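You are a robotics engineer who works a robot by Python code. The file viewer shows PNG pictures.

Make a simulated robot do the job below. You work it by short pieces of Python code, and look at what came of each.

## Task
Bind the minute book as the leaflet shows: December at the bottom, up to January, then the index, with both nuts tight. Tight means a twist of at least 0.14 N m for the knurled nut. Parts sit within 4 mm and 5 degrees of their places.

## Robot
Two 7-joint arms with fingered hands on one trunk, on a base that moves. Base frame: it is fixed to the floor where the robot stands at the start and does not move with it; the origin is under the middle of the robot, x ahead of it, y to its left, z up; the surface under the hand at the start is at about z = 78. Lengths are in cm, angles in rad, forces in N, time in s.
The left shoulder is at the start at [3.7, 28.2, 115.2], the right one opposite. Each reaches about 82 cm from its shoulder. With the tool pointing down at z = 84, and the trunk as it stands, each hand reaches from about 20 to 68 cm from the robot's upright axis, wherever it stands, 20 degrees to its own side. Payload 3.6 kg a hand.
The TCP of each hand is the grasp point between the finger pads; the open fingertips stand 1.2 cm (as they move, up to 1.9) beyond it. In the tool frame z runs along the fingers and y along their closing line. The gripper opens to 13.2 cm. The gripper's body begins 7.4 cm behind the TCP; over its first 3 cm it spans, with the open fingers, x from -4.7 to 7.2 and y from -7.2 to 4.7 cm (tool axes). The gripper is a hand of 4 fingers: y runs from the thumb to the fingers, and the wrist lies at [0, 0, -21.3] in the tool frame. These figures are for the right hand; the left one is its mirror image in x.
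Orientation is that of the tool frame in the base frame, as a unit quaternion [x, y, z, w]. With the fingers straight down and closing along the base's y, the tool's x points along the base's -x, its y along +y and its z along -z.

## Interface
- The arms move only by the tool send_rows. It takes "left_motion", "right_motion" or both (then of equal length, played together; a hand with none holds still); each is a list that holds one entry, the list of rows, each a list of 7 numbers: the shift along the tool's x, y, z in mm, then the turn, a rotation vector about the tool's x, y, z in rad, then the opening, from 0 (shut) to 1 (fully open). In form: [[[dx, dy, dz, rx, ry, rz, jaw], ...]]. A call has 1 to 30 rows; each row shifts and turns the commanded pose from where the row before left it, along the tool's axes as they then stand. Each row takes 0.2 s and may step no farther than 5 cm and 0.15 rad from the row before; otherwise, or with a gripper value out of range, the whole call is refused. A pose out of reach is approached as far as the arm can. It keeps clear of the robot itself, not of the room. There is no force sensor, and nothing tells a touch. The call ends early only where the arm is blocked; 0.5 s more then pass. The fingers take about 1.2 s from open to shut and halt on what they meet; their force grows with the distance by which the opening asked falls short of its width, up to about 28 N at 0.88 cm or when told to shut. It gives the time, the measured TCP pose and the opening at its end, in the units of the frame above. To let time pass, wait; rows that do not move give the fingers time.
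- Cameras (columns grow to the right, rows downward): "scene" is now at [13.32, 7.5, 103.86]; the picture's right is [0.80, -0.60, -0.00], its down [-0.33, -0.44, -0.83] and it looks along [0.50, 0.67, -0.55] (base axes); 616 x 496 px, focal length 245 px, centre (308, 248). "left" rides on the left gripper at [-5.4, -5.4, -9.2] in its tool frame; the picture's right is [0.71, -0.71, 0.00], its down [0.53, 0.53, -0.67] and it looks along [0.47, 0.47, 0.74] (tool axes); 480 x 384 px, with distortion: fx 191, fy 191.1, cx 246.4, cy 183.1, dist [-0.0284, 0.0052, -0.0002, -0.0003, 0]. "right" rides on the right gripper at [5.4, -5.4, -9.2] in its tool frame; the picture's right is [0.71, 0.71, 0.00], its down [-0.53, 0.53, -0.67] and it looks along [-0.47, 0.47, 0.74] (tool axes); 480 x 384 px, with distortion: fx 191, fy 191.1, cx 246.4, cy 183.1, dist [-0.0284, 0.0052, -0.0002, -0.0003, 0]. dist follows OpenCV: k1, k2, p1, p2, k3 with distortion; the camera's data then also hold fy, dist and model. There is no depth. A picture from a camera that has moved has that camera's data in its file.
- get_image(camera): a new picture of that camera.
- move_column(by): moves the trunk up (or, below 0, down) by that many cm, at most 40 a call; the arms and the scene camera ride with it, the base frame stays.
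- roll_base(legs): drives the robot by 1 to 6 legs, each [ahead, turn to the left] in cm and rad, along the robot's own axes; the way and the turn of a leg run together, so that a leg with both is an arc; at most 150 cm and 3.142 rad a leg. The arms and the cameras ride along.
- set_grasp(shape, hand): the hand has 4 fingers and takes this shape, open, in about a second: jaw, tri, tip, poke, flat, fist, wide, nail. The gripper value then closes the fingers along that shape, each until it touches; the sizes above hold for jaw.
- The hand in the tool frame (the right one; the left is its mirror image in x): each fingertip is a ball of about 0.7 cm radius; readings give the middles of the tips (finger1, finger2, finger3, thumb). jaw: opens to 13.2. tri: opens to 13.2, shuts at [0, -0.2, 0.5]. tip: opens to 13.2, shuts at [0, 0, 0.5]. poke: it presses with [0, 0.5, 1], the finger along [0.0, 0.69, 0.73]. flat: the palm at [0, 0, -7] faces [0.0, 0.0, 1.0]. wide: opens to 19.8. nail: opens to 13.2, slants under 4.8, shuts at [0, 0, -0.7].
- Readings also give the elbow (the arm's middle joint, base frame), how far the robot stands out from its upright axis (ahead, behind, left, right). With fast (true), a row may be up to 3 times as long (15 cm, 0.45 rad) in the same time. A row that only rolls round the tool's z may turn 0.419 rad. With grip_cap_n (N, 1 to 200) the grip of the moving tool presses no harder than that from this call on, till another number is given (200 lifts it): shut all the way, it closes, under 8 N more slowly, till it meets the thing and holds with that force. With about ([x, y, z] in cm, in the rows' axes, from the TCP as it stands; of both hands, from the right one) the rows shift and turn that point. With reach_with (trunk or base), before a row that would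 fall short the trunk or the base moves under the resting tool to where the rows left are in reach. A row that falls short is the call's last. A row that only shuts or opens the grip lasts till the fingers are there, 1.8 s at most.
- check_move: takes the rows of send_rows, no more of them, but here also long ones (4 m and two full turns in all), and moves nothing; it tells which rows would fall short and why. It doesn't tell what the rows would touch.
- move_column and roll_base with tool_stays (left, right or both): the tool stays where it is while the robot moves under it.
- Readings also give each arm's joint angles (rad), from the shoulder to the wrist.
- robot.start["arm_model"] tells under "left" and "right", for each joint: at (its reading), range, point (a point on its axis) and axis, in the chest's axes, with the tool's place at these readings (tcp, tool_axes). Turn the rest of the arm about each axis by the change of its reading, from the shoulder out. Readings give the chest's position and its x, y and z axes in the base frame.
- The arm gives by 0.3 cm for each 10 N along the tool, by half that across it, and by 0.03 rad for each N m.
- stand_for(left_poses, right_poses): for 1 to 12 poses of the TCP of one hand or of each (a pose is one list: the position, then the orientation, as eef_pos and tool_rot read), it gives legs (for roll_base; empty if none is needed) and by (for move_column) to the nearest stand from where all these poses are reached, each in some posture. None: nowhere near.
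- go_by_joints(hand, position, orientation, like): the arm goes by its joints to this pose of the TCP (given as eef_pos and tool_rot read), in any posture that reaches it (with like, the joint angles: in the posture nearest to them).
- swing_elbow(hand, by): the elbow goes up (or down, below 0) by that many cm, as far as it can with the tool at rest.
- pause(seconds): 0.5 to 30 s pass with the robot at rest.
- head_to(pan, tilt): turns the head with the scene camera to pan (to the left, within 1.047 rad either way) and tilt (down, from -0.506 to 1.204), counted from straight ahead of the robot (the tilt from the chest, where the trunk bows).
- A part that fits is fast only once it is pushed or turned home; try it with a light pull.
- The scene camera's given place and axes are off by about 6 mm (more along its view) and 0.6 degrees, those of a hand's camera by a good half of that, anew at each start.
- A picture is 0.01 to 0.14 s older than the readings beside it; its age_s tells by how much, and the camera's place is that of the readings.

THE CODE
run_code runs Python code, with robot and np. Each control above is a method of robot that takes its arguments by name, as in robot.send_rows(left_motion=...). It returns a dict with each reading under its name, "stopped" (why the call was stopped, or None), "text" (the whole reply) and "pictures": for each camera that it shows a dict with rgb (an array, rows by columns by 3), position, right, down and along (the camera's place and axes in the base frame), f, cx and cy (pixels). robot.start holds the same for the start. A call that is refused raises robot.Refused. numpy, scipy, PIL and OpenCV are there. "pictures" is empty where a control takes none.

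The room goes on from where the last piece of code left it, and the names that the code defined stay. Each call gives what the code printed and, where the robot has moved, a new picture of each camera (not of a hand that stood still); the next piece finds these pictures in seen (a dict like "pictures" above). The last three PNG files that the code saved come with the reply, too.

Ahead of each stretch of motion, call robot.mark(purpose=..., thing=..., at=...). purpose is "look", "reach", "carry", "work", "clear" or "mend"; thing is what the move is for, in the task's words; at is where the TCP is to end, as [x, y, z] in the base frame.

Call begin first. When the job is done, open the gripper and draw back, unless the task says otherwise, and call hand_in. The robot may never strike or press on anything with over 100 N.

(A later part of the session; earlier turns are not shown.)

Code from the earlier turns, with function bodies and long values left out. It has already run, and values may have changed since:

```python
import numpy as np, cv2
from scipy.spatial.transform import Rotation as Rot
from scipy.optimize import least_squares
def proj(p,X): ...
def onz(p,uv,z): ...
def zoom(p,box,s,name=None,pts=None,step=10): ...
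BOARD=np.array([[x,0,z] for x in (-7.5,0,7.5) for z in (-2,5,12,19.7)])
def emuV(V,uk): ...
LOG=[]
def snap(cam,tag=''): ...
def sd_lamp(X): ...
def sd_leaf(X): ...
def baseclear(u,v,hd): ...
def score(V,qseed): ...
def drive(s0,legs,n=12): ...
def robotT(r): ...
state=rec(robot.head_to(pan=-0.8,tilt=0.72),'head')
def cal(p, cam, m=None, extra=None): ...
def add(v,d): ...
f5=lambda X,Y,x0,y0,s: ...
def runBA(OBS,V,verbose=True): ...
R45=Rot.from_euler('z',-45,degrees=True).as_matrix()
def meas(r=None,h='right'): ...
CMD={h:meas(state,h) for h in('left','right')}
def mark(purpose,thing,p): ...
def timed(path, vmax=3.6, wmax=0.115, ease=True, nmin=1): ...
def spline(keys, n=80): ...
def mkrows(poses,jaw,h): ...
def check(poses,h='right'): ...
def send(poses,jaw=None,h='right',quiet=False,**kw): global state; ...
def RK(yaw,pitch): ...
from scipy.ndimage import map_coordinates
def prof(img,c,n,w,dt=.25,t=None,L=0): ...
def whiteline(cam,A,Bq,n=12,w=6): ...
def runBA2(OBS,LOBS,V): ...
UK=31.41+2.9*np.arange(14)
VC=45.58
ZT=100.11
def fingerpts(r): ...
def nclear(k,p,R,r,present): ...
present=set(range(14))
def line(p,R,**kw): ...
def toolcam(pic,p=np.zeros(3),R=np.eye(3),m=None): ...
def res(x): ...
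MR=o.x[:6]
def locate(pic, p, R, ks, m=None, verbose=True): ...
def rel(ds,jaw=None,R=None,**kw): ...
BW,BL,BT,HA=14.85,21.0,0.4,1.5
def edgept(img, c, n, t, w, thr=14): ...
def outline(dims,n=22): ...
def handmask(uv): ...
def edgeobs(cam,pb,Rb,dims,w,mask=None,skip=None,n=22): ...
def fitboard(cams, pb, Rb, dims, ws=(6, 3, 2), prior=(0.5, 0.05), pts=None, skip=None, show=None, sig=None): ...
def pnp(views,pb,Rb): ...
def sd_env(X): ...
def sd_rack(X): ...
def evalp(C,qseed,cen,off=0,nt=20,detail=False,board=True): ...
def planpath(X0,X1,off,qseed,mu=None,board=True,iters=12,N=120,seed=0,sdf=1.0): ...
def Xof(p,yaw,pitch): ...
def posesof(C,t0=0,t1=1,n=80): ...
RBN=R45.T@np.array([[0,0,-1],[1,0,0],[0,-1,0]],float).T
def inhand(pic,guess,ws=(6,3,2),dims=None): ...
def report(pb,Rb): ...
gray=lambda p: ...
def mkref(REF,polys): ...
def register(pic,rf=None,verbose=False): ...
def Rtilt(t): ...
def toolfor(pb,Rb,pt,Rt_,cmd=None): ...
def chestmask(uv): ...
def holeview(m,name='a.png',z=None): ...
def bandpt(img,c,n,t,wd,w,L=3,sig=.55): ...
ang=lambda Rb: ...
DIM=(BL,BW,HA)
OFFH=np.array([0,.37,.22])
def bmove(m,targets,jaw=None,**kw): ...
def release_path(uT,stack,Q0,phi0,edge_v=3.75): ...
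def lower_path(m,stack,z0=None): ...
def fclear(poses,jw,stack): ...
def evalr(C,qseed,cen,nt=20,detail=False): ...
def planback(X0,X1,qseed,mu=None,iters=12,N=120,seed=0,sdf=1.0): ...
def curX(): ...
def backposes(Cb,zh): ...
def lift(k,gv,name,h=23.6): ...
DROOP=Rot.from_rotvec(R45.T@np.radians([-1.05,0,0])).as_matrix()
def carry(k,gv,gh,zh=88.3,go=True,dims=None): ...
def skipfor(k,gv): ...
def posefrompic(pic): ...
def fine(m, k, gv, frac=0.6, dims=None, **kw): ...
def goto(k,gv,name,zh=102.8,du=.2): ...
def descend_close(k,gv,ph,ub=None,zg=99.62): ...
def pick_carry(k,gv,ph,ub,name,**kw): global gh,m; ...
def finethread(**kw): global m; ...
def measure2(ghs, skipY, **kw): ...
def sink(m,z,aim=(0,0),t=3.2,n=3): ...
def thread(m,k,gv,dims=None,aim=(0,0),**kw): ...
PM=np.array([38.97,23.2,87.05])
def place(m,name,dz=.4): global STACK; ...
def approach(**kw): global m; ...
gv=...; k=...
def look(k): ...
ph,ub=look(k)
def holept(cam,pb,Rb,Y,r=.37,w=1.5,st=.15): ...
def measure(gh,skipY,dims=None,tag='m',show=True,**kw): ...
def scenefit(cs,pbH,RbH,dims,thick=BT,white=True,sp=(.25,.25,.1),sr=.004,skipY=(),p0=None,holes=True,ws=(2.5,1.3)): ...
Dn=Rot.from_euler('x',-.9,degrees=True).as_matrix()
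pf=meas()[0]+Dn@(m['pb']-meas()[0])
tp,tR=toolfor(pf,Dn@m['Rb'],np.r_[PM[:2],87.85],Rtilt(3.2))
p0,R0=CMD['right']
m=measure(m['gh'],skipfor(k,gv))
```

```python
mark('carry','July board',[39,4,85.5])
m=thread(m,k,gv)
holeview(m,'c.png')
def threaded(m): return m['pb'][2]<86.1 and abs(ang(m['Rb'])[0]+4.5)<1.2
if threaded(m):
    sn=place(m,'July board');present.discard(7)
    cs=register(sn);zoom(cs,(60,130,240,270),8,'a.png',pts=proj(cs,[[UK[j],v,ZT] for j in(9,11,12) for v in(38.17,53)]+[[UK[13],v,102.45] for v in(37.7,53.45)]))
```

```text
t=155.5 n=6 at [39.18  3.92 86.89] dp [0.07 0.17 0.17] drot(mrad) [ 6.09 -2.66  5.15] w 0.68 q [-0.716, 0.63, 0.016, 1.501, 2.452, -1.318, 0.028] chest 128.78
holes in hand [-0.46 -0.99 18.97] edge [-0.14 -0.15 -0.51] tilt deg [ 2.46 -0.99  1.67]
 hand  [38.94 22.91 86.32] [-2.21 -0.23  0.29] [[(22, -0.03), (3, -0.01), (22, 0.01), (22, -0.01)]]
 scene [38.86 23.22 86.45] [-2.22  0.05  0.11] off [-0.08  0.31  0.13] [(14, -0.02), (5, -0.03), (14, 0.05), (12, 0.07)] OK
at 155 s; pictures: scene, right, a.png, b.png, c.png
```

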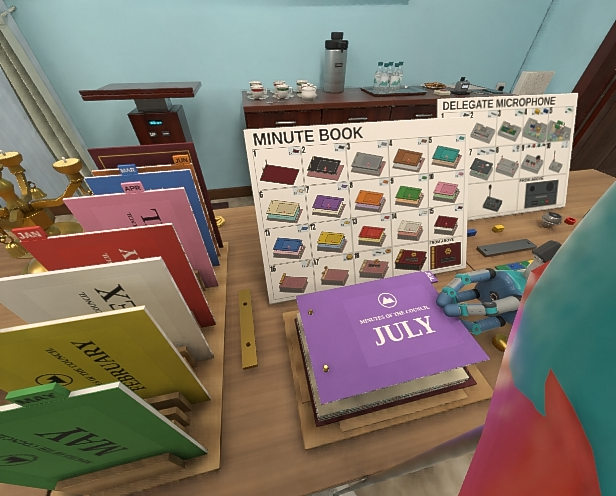

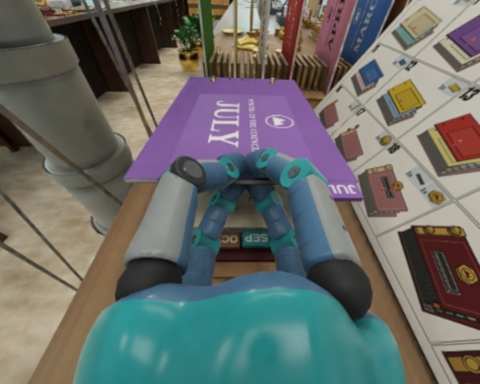

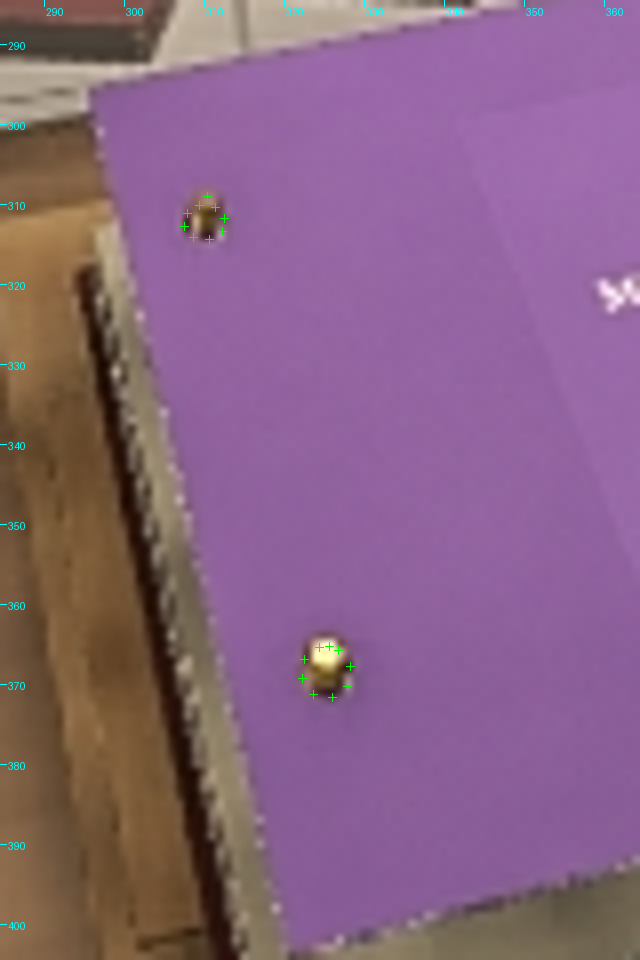

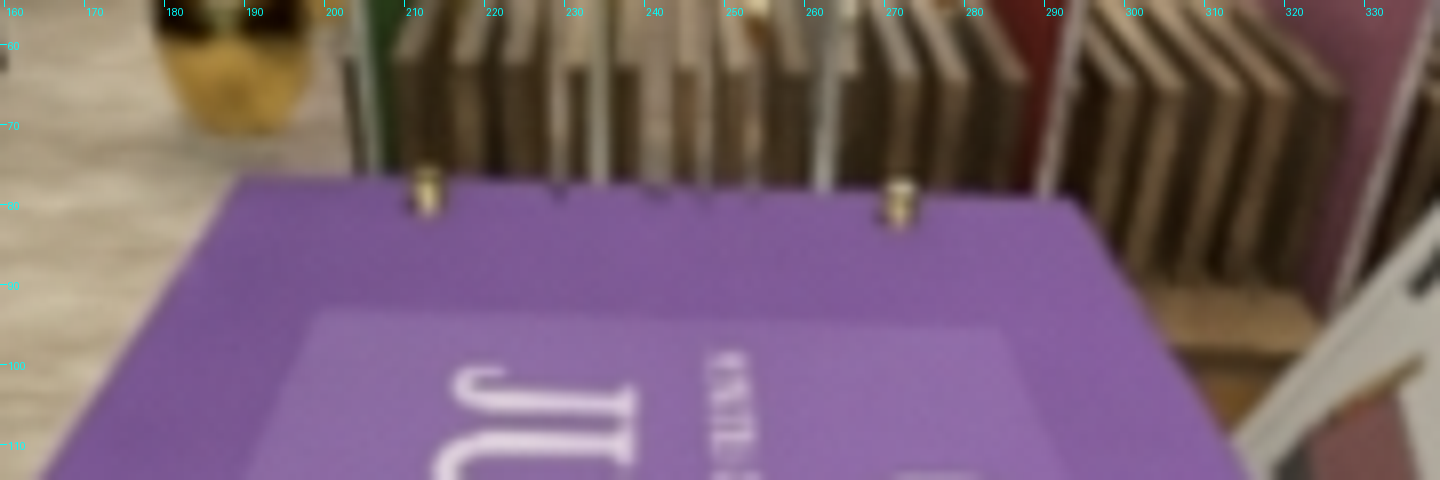

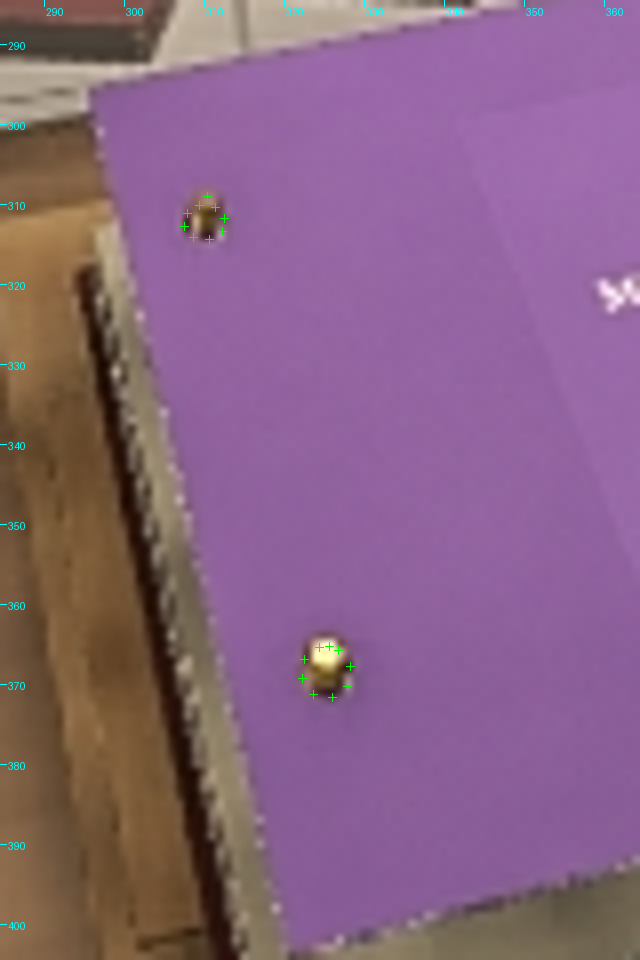

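```python
mark('mend','July board',CMD['right'][0]+[.14,0,-.2])
rel([(.03,0,.5),(.14,0,.58),(.26,0,.55),(.26,0,.25),(.16,0,-.2)])
m=measure2(m['gh'],skipfor(k,gv),holes=False);holeview(m,'c.png');zoom(m['pic'],(160,55,340,115),8,'b.png')
```

```text
t=157.0 n=5 at [39.18  3.9  86.6 ] dp [-0.1   0.15  0.08] drot(mrad) [ 2.07 -0.06  4.54] w 0.62 q [-0.707, 0.628, 0.016, 1.485, 2.45, -1.326, 0.028] chest 128.78
holes in hand [-0.42 -1.19 18.95] edge [-0.12 -0.14 -0.52] tilt deg [ 3.06 -0.94  2.33]
 hand  [38.98 22.89 86.15] [-1.84  0.57  0.2 ] [[(22, -0.09), (3, -0.35), (22, 0.05), (22, 0.06)]]
 scene [39.03 23.14 86.36] [-1.85  0.76  0.06] off [0.05 0.25 0.2 ] [(14, -0.07), (5, -0.07), (14, 0.04), (12, 0.06)] OK
at 157 s; pictures: scene, c.png, b.png
```

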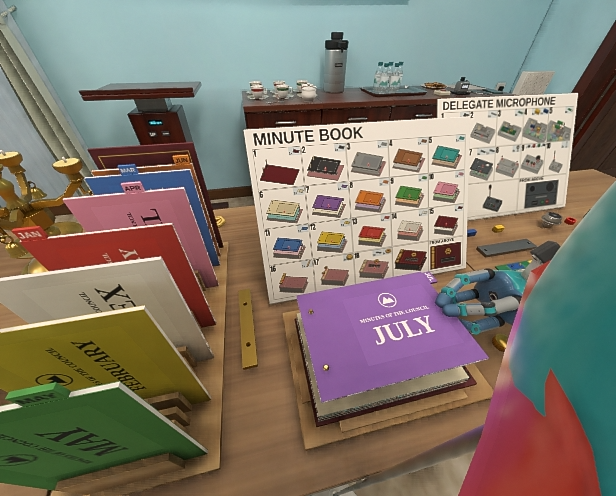

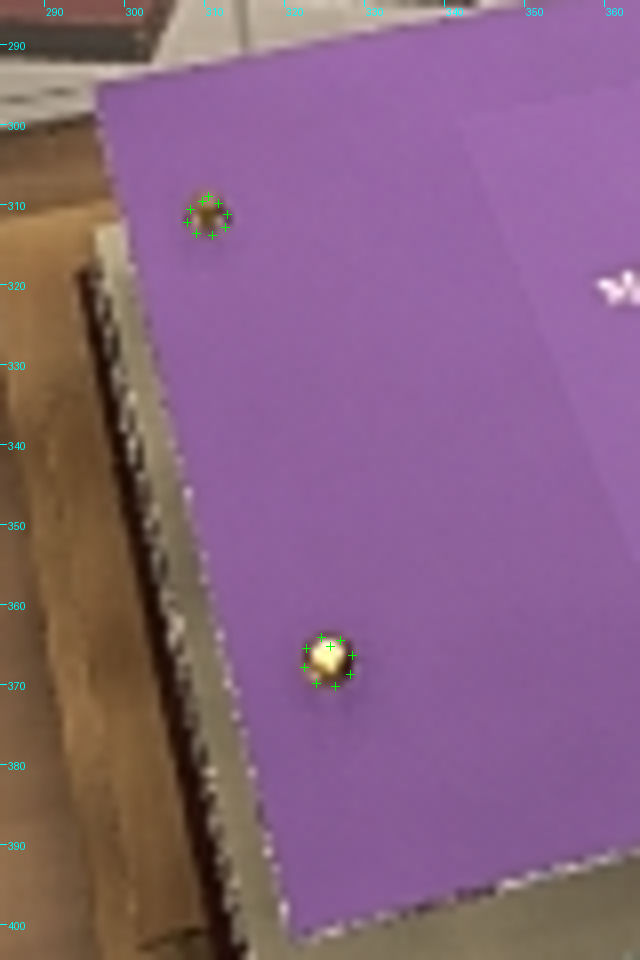

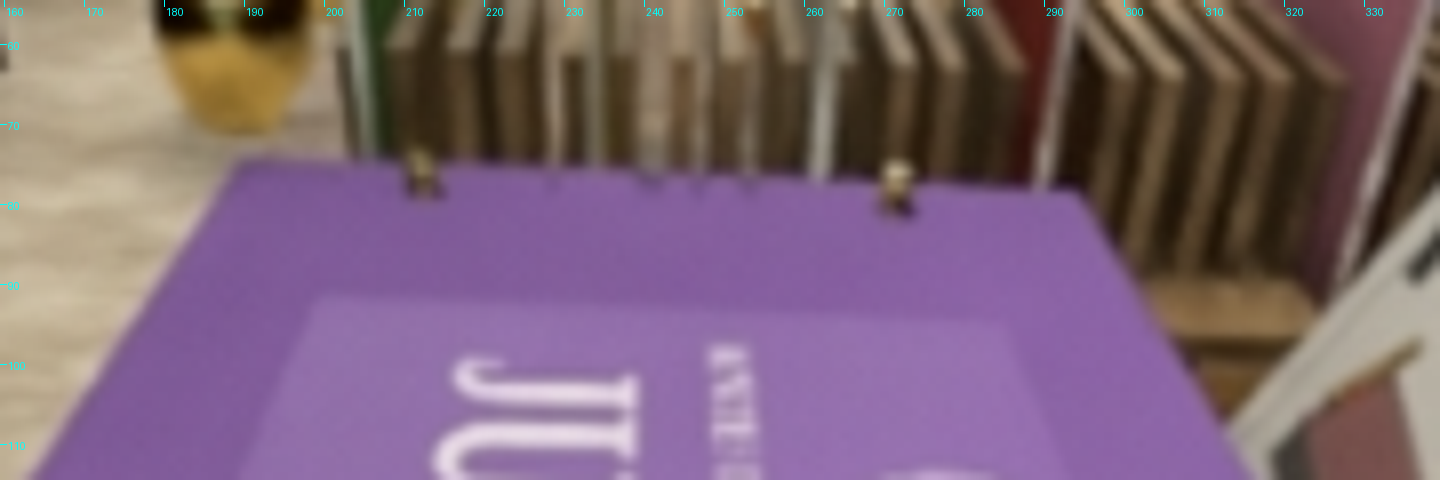

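```python
rel([(-.03,.05,0),(-.05,.1,0),(-.06,.14,0)])
m=measure2(m['gh'],skipfor(k,gv),holes=False);holeview(m,'c.png');zoom(m['pic'],(160,55,340,115),8,'b.png')
```

```text
t=158.1 n=3 at [39.11  4.   86.39] dp [-0.1   0.1  -0.13] drot(mrad) [-2.34 -2.55  3.01] w 0.59 q [-0.707, 0.627, 0.014, 1.492, 2.443, -1.316, 0.03] chest 128.78
holes in hand [-0.43 -0.53 19.02] edge [-0.12 -0.18 -0.48] tilt deg [ 0.99 -0.92  1.84]
 hand  [38.96 22.99 85.2 ] [-4.16 -0.05  0.07] [[(22, -0.0), (4, 0.01), (21, -0.03), (22, 0.01)]]
 scene [39.04 23.24 85.43] [-4.26  0.14 -0.07] off [0.08 0.25 0.23] [(14, -0.02), (5, -0.05), (14, 0.05), (13, 0.05)] OK
at 158 s; pictures: scene, c.png, b.png
```

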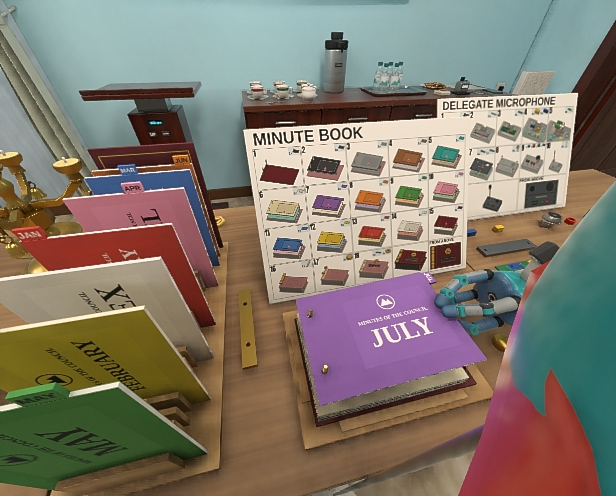

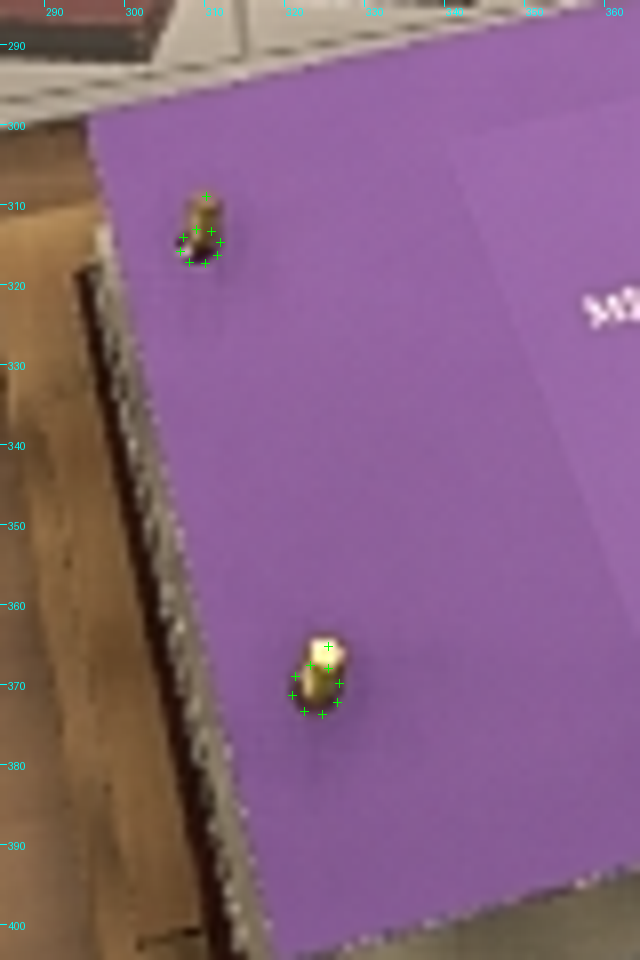

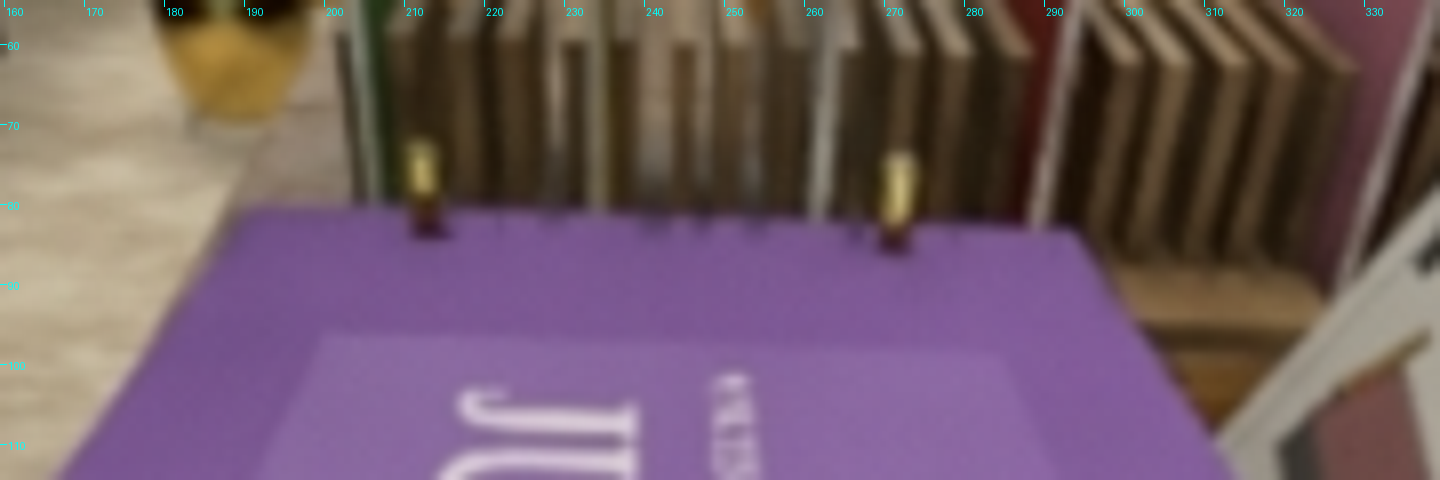

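```python
PM=np.array([38.99,23.22,87.05])
mark('carry','July board',[39,4,84])
sn=place(m,'July board');present.discard(7)
cs=register(sn);zoom(cs,(60,130,240,270),8,'a.png',pts=proj(cs,[[UK[j],v,ZT] for j in(9,11,12) for v in(38.17,53)]+[[UK[13],v,102.45] for v in(37.7,53.45)]))
for j in(6,9,11,12):
    o=whiteline(cs,np.array([UK[j],38.6,ZT]),np.array([UK[j],52.6,ZT]),n=30);print(j,np.median([onz(cs,a[1],ZT)[0] for a in o])-UK[j],len(o))
```

```text
[39.22  4.36 84.84] 7.7 0.18 every row is in reach
t=162.1 n=5 at [39.19  0.69 84.21] dp [-0.02  0.24 -0.06] drot(mrad) [ 2.47 -2.42 -3.37] w 2.27 q [-0.873, 0.848, -0.009, 1.782, 2.185, -0.867, 0.304] chest 128.84
6 -0.023132829985243575 25
9 -0.004066126242499024 25
11 0.4654603135162674 26
12 0.01817557251908397 22
at 162 s; pictures: scene, right, b.png, a.png
```

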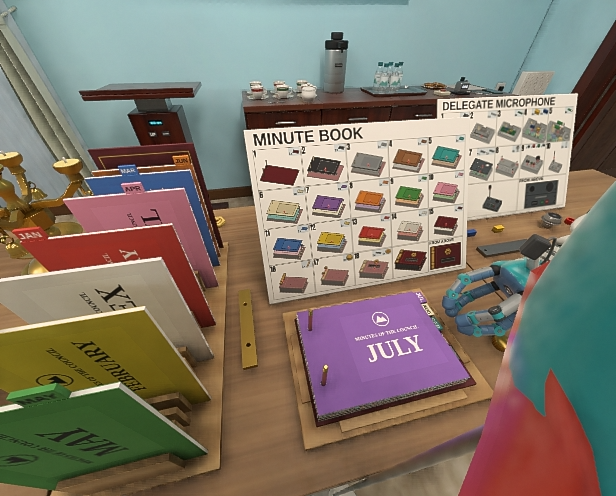

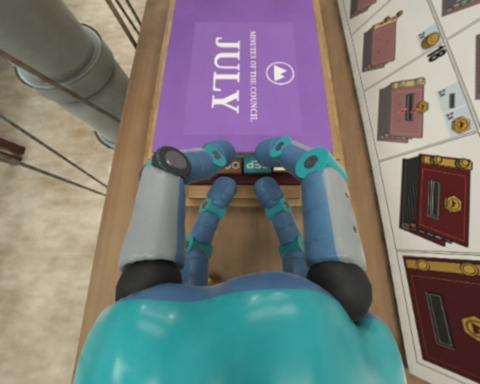

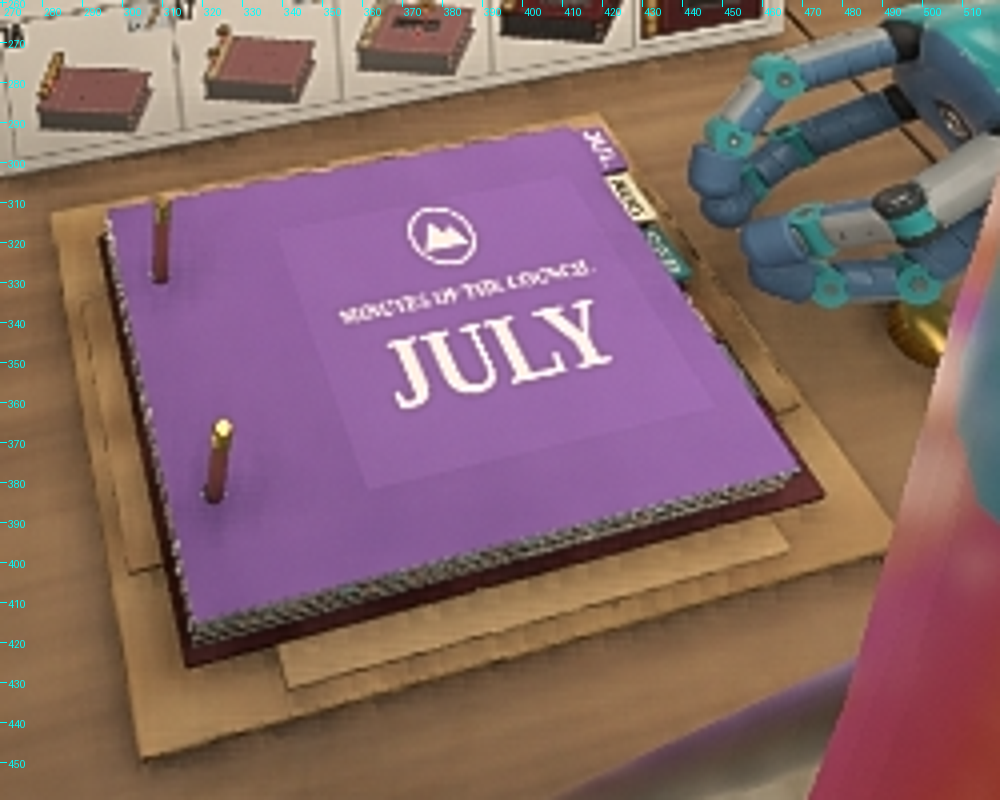

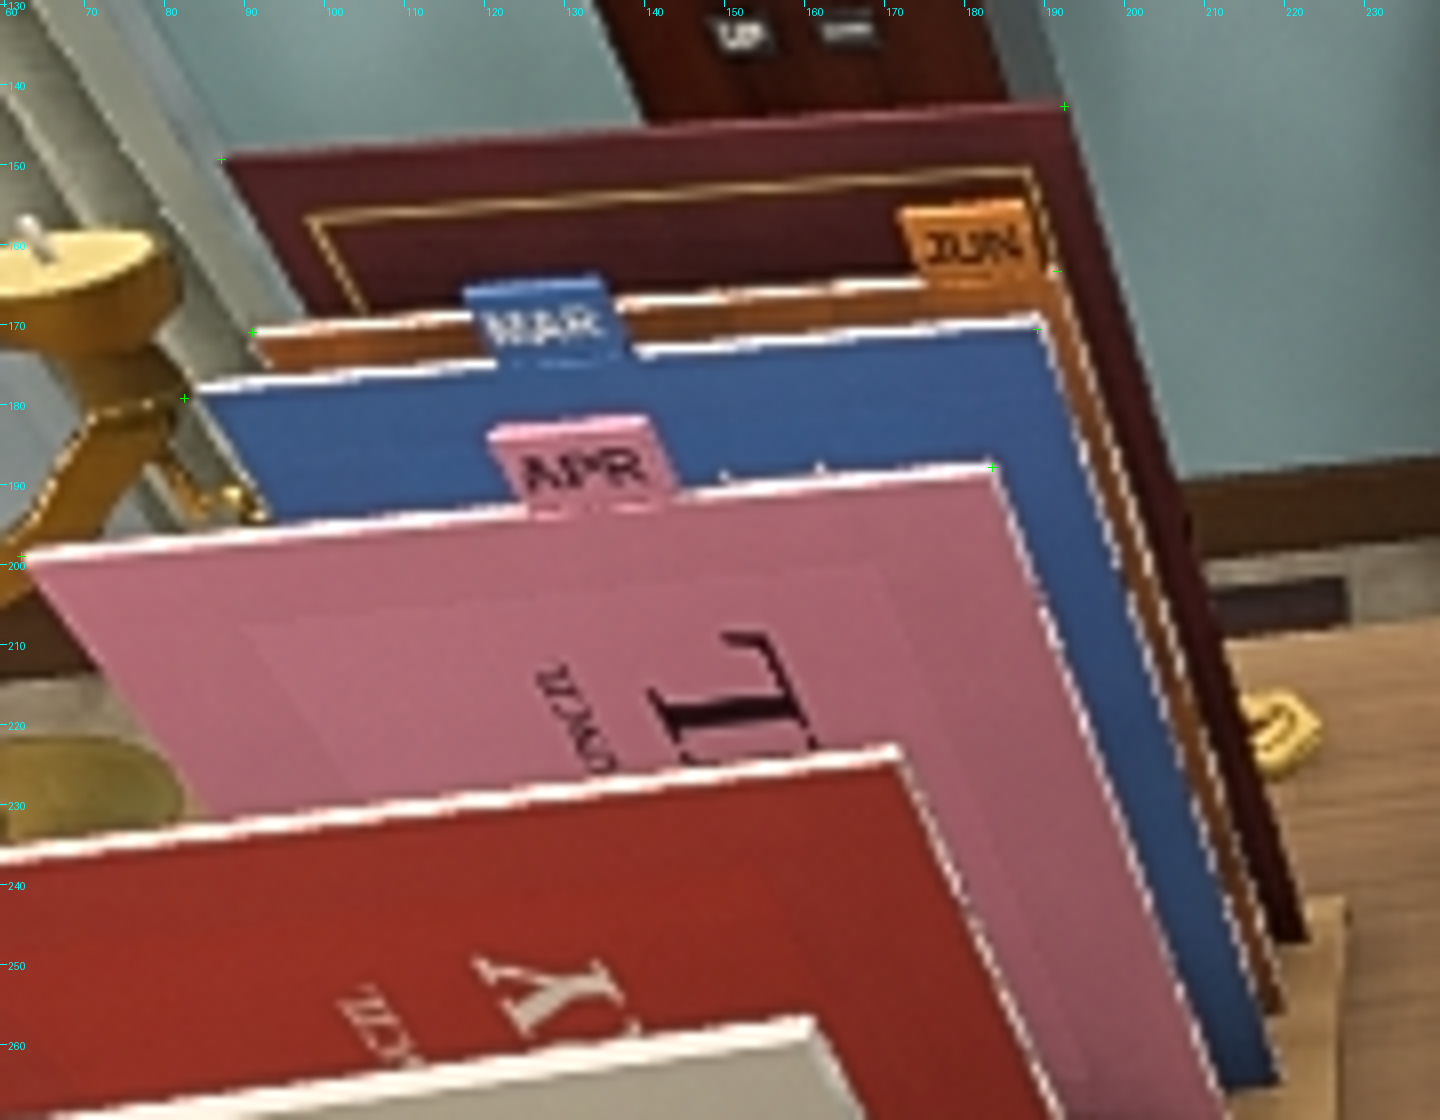

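```python
k,gv=12,39.6
for du in(0,-.2,-.4):print(du,nclear(12,np.array([UK[12]+du,gv,101.1]),RK(0,0),1.65,present))
ph,ub=goto(k,gv,'June board',zh=103.2,du=-.1)
c=toolcam([r for t,r in LOG if t=='hov'][-1]['pictures']['right'],ph,meas()[1],MR)
zoom(c,(170,110,320,230),9,'b.png',pts=proj(c,[[UK[12],v,101.5] for v in(38.45,40.75)]+[[UK[13]+d,v,102.45] for v in(37.7,40) for d in(-.25,.25)]))
```

```text
0 {11: 0.83, 13: -0.4}
-0.2 {11: 0.67, 13: -0.2}
-0.4 {11: 0.5, 13: -0.02}
back: marg,err,clr,L,q2,Lc [ 0.27  0.    3.08  3.3   1.17 53.76]
21 every row is in reach [1.13 1.02 1.94 3.06 4.3  5.66] {11: 0.06, 13: -0.74}
t=167.2 n=21 at [ 65.78  39.75 103.25] dp [-0.33  0.15  0.05] drot(mrad) [5.52 1.26 3.83] w 1.92 q [1.183, 0.614, -0.937, 1.21, 1.255, -1.67, 0.527] chest 128.72
hand [ 65.73  39.78 103.25] cmd [ 66.11  39.6  103.2 ] board 66.21 leans {11: (0.42, 65), 12: (-0.06, 72)}
at 167 s; pictures: scene, right, a.png, b.png
```

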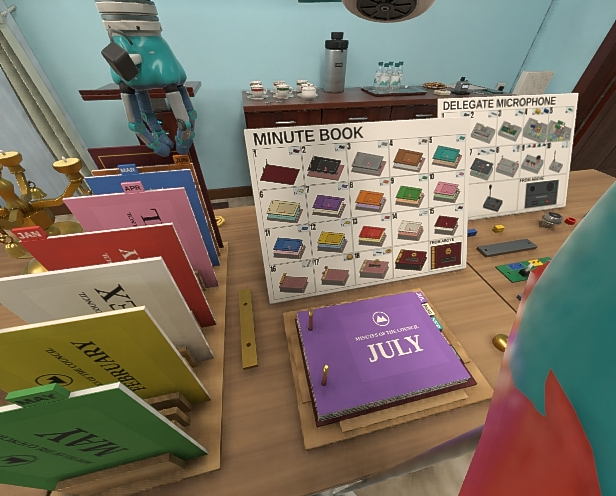

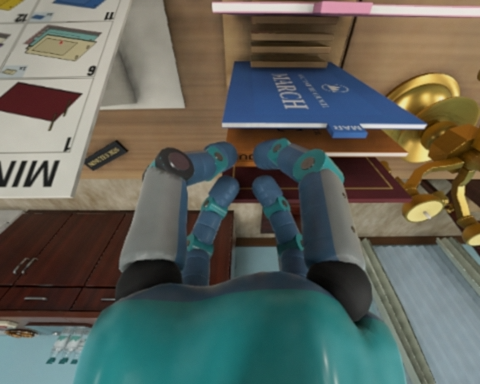

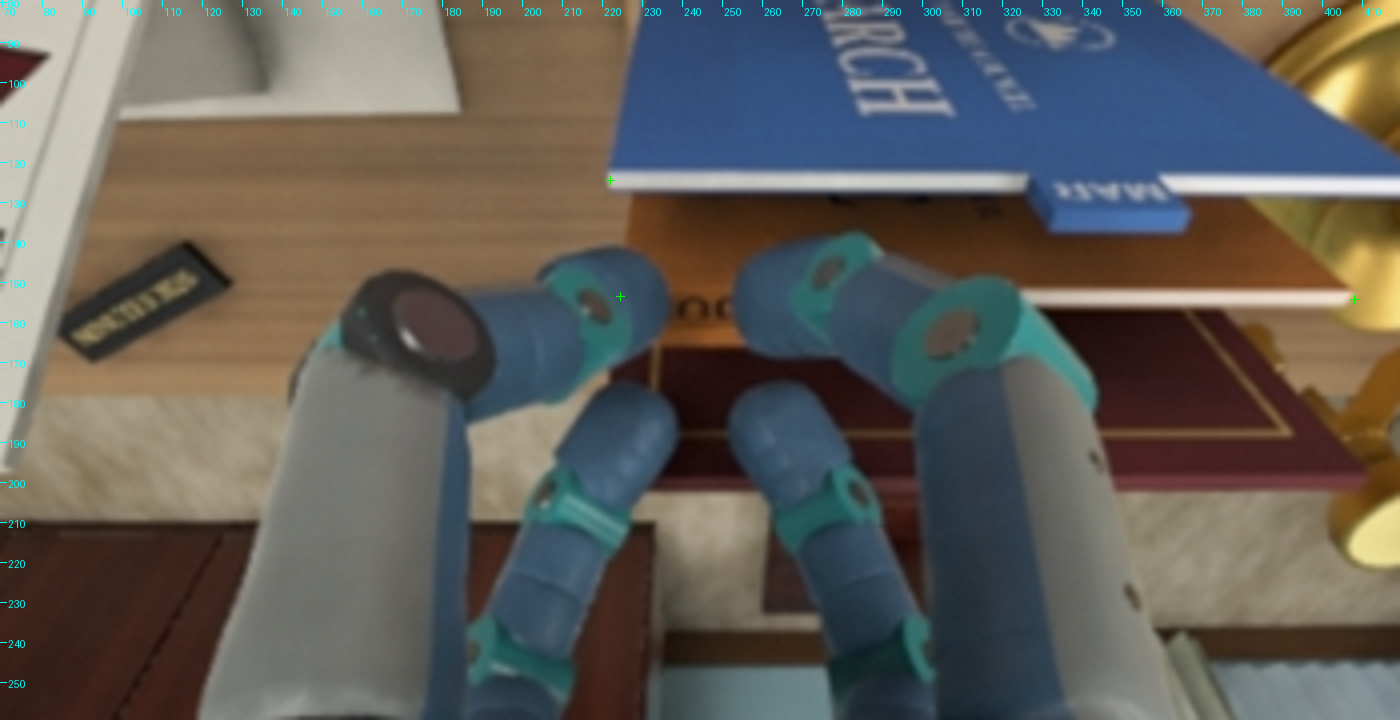

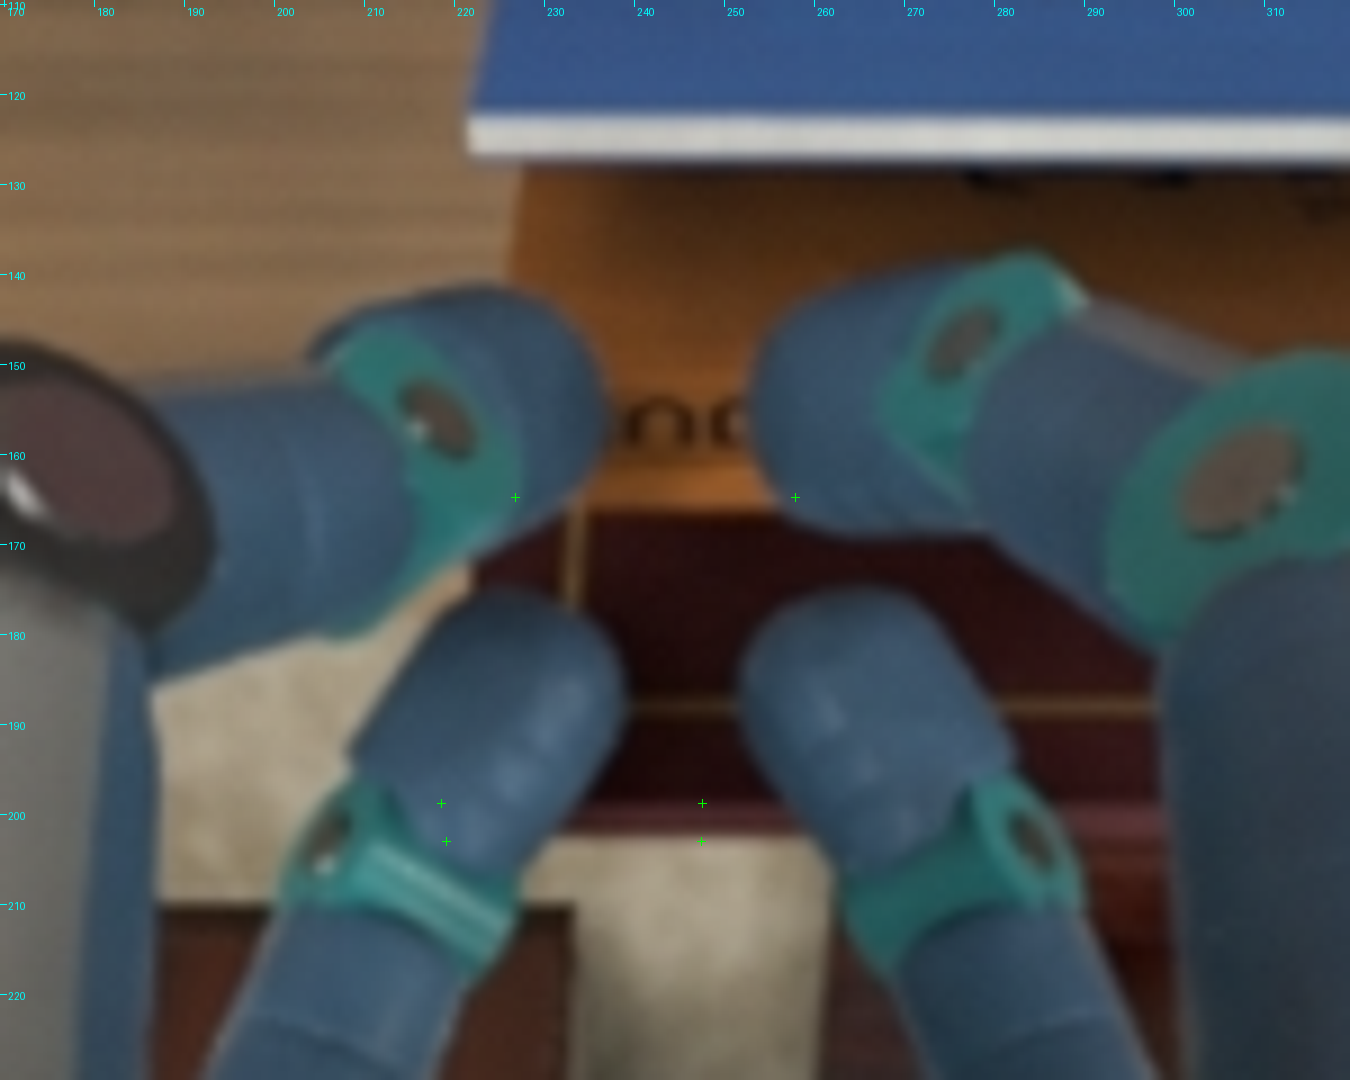

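```python
def lift(k,gv,name,h=23.6,ext=0,dims=None):
    mark('carry',name,[PM[0]-(VC-gv),4-ext,85])
    p0,R0=CMD['right'];prof_=(.6,2.2,5,8.6,12.6,16.6,20,22.5,23.6) if h>15 else (1.5,5.5,12,18,22,23.6)
    send([(p0+[0,0,d*h/23.6],R0) for d in prof_])
    pic=snap('right','lift');pbh,Rbh,info,obs=inhand(pic,(R45.T@[VC-gv-.5,-.7,19.0+ext],Rot.from_rotvec(R45.T@np.radians([1.8,-1.5,1.3])).as_matrix()@RBN),ws=(8,4,2),dims=dims);report(pbh,Rbh);print(info,state['right_fingertips'])
    zoom(pic,(40,40,440,240),3.5,'a.png',pts=obs[0][1],step=20);return pbh,Rbh
descend_close(k,gv,ph,65.87,zg=101.05)
zoom(snap('right','grip'),(170,110,320,230),6,'b.png')
if .3<state['right_width']<.85: gh=lift(k,gv,'June board',h=25,ext=1.45)
```

```text
t=169.5 n=6 at [ 66.16  39.64 101.07] dp [-0.01  0.15  0.05] drot(mrad) [2.76 0.63 1.88] w 0.38 q [1.155, 0.599, -0.949, 1.183, 1.232, -1.632, 0.511] chest 128.72
[[0.78, 0.06, 0.49], [0.05, 0.76, 0.48], [-0.92, 0.01, 0.5], [-0.04, -0.66, 0.55]]
t=171.8 n=9 at [ 65.8   39.53 126.14] dp [-0.36  0.05  0.12] drot(mrad) [1.07 1.69 1.88] w 0.42 q [1.723, 0.747, -1.178, 1.061, 1.716, -1.847, 0.501] chest 128.51
holes in hand [ 4.47 -0.3  20.76] edge [ 5.89 -0.19  1.31] tilt deg [ 0.32 -4.18 -0.1 ]
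[[(22, -0.0), (10, -0.01), (19, 0.01), (18, -0.09)]] [[0.78, -0.01, 0.46], [0.05, 0.76, 0.48], [-0.85, -0.01, 0.44], [0.02, -0.71, 0.39]]
at 172 s; pictures: scene, right, b.png, a.png
```

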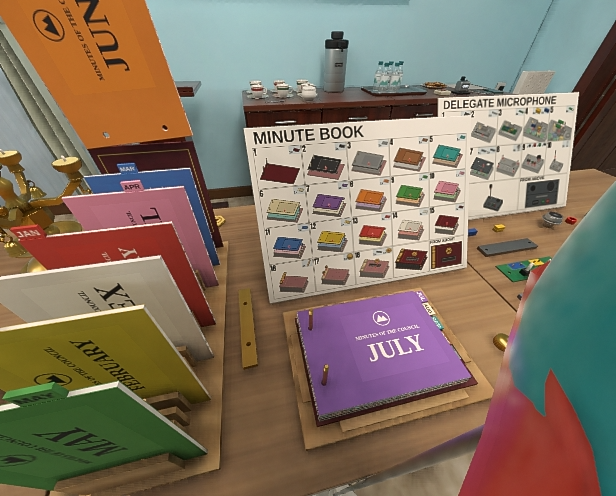

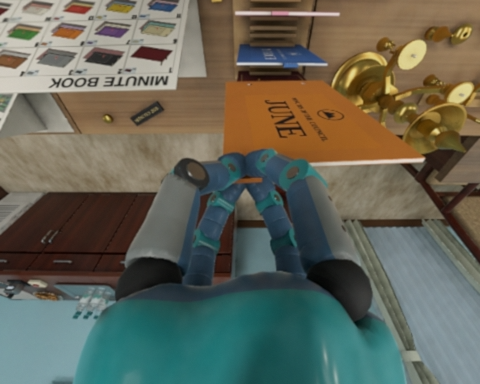

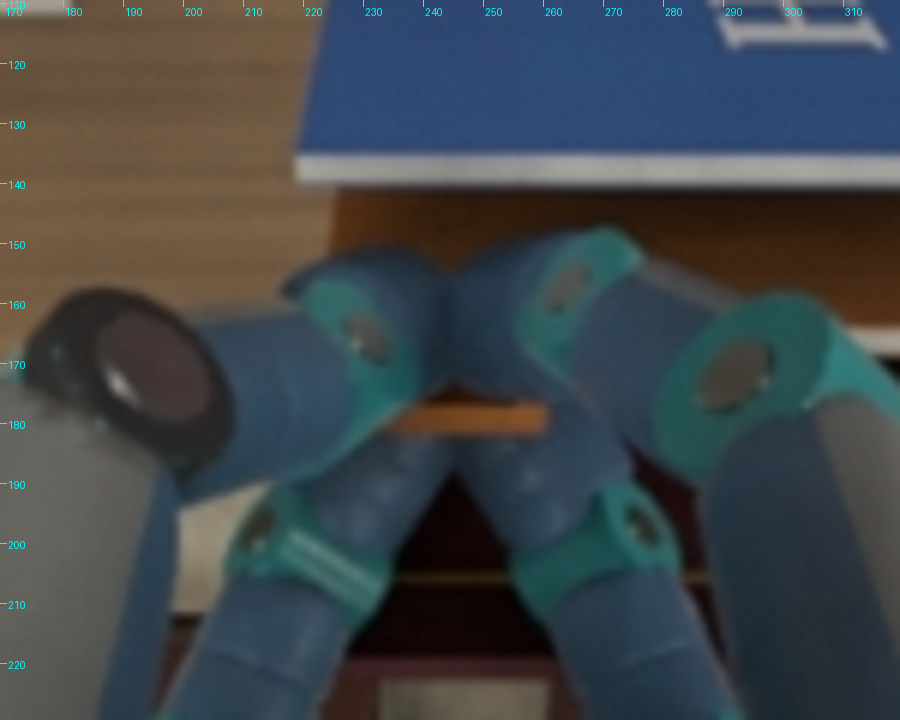

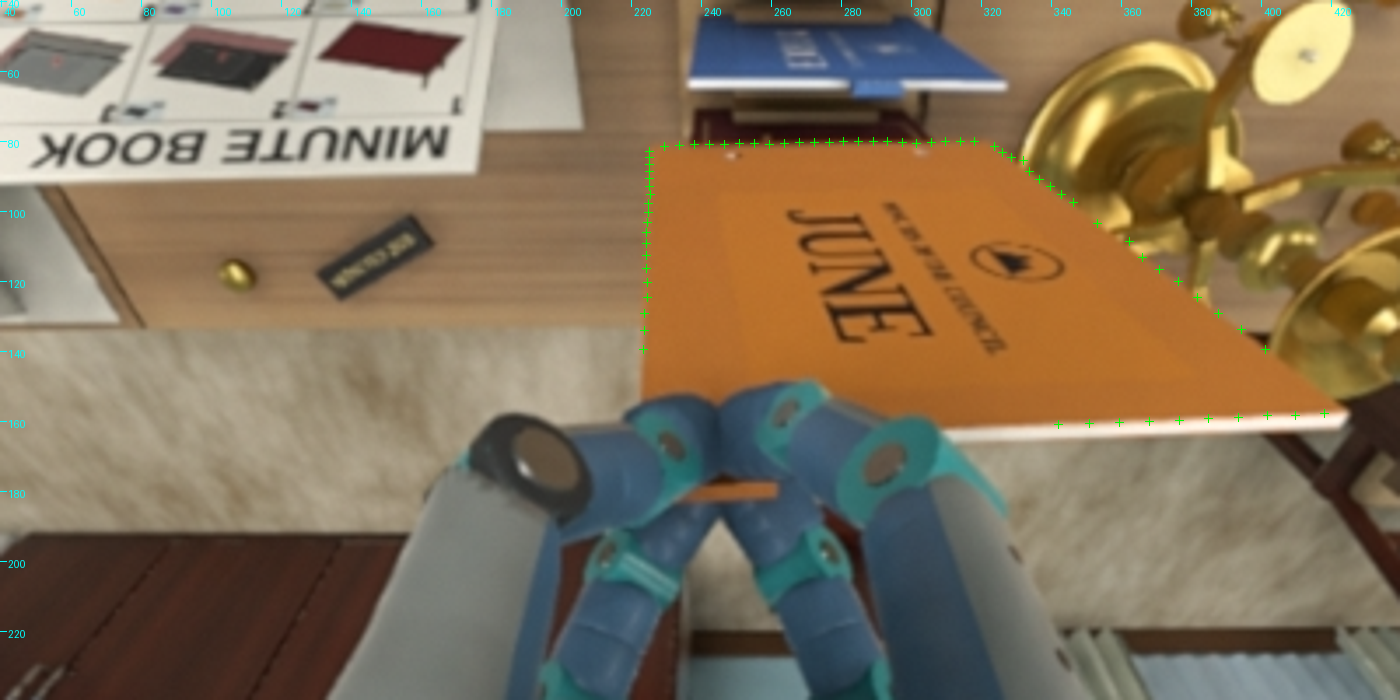

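```python
BOARD0=BOARD.copy();BOARD=BOARD0+np.array([0,0,2.2])*(BOARD0[:,2:]>0)
if carry(k,gv,gh,zh=89.1):
    m=measure2((DROOP@gh[0],DROOP@gh[1]),skipfor(k,gv));holeview(m,'b.png')
BOARD=BOARD0
```

```text
marg,err,clr,L,q2,Lc [ 0.15  0.    3.6   5.97  1.21 99.62]
29 every row is in reach min clear 3.6
t=178.1 n=29 at [32.91  2.22 89.89] dp [-0.14 -0.14  0.1 ] drot(mrad) [-0.38  3.84  2.58] w 0.44 q [-0.927, 0.559, 0.068, 1.641, 2.475, -1.354, -0.002] chest 128.56
holes in hand [ 4.56  1.13 20.74] edge [ 5.84 -0.04  1.32] tilt deg [-3.47 -3.75  0.6 ]
 hand  [38.91 22.53 87.92] [-5.74  0.96 -0.28] [[(22, -0.03), (10, -0.06), (19, 0.0), (22, 0.04)]]
 scene [38.9  22.97 88.23] [-5.74  0.95 -0.31] off [-0.02  0.44  0.31] [(14, 0.01), (10, -0.02), (14, -0.11), (14, 0.02), [-0.01, 0.13], [0.14, 0.27]] OK
at 178 s; pictures: scene, right, b.png
```

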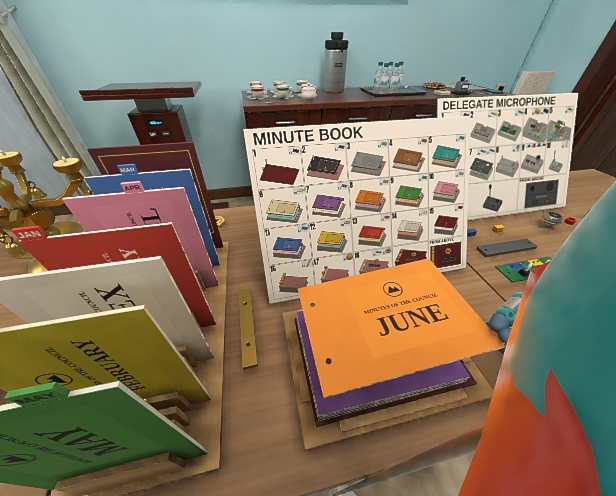

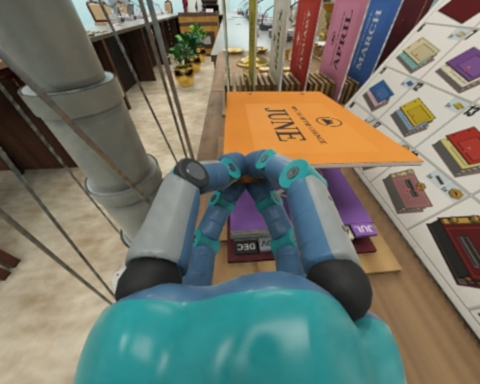

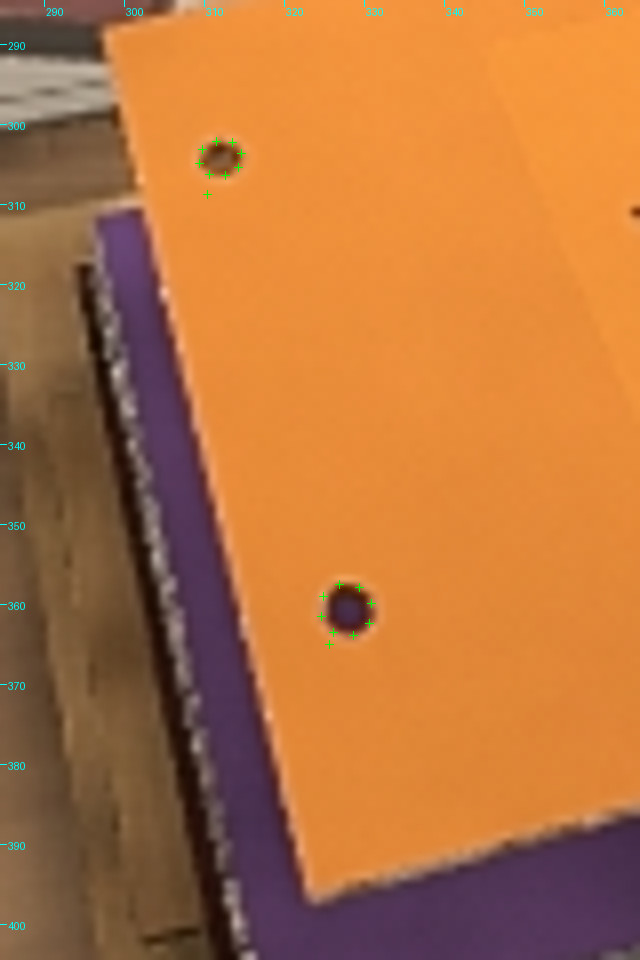

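```python
def approach(t=3.2,z=87.56,**kw):
    global m
    assert m['ok']
    res_=(meas()[0]+posefrompic(m['pic'])[0])/2-CMD['right'][0]-np.array([-.04,.16,-.02])
    sink(m,z+res_[2]*.6,aim=res_[:2]*.4,n=4,t=t)
    m=measure(m['gh'],skipfor(k,gv),**kw);e=m['pb'][:2]-PM[:2];print(' err',e,ang(m['Rb'])[2].round(2),'z',m['pb'][2].round(2));holeview(m,'b.png');return e
def thread(m,k,gv,dims=None,aim=(0,0),t=3.2,zend=85.7,**kw):
    z=m['pb'][2];zs=[(z-.15,t),(86.95,t+.1),(86.5,t+.4),(86.1,t+.8),(zend,t+1.2)]
    if z>87.68:zs=[(z-.15,t),(87.3,t)]+zs[1:]
    send([toolfor(m['pb'],m['Rb'],np.r_[PM[:2]+aim,z],Rtilt(t_)) for z,t_ in zs])
    kw['holes']=False
    m=measure2(m['gh'],skipfor(k,gv),dims=dims,**kw);holeview(m,'c.png');return m
e=approach(t=5.4)
```

```text
t=179.8 n=4 at [33.09  2.57 88.94] dp [-0.11  0.09 -0.07] drot(mrad) [2.61 0.99 6.57] w 0.4 q [-0.89, 0.55, 0.059, 1.595, 2.464, -1.375, -0.028] chest 128.55
holes in hand [ 4.59  1.16 20.73] edge [ 5.85 -0.05  1.31] tilt deg [-3.58 -3.7   0.66]
 hand  [38.95 22.94 87.24] [-5.33 -0.1   0.2 ] [[(22, -0.01), (10, 0.01), (19, 0.0), (22, -0.01)]]
 scene [39.01 23.27 87.57] [-5.33 -0.11  0.06] off [0.06 0.33 0.33] [(14, -0.01), (10, 0.02), (14, -0.04), (14, 0.02), [0.01, 0.13], [0.01, 0.41]] OK
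 err [0.02 0.05] 0.06 z 87.57
at 180 s; pictures: scene, right, b.png
```

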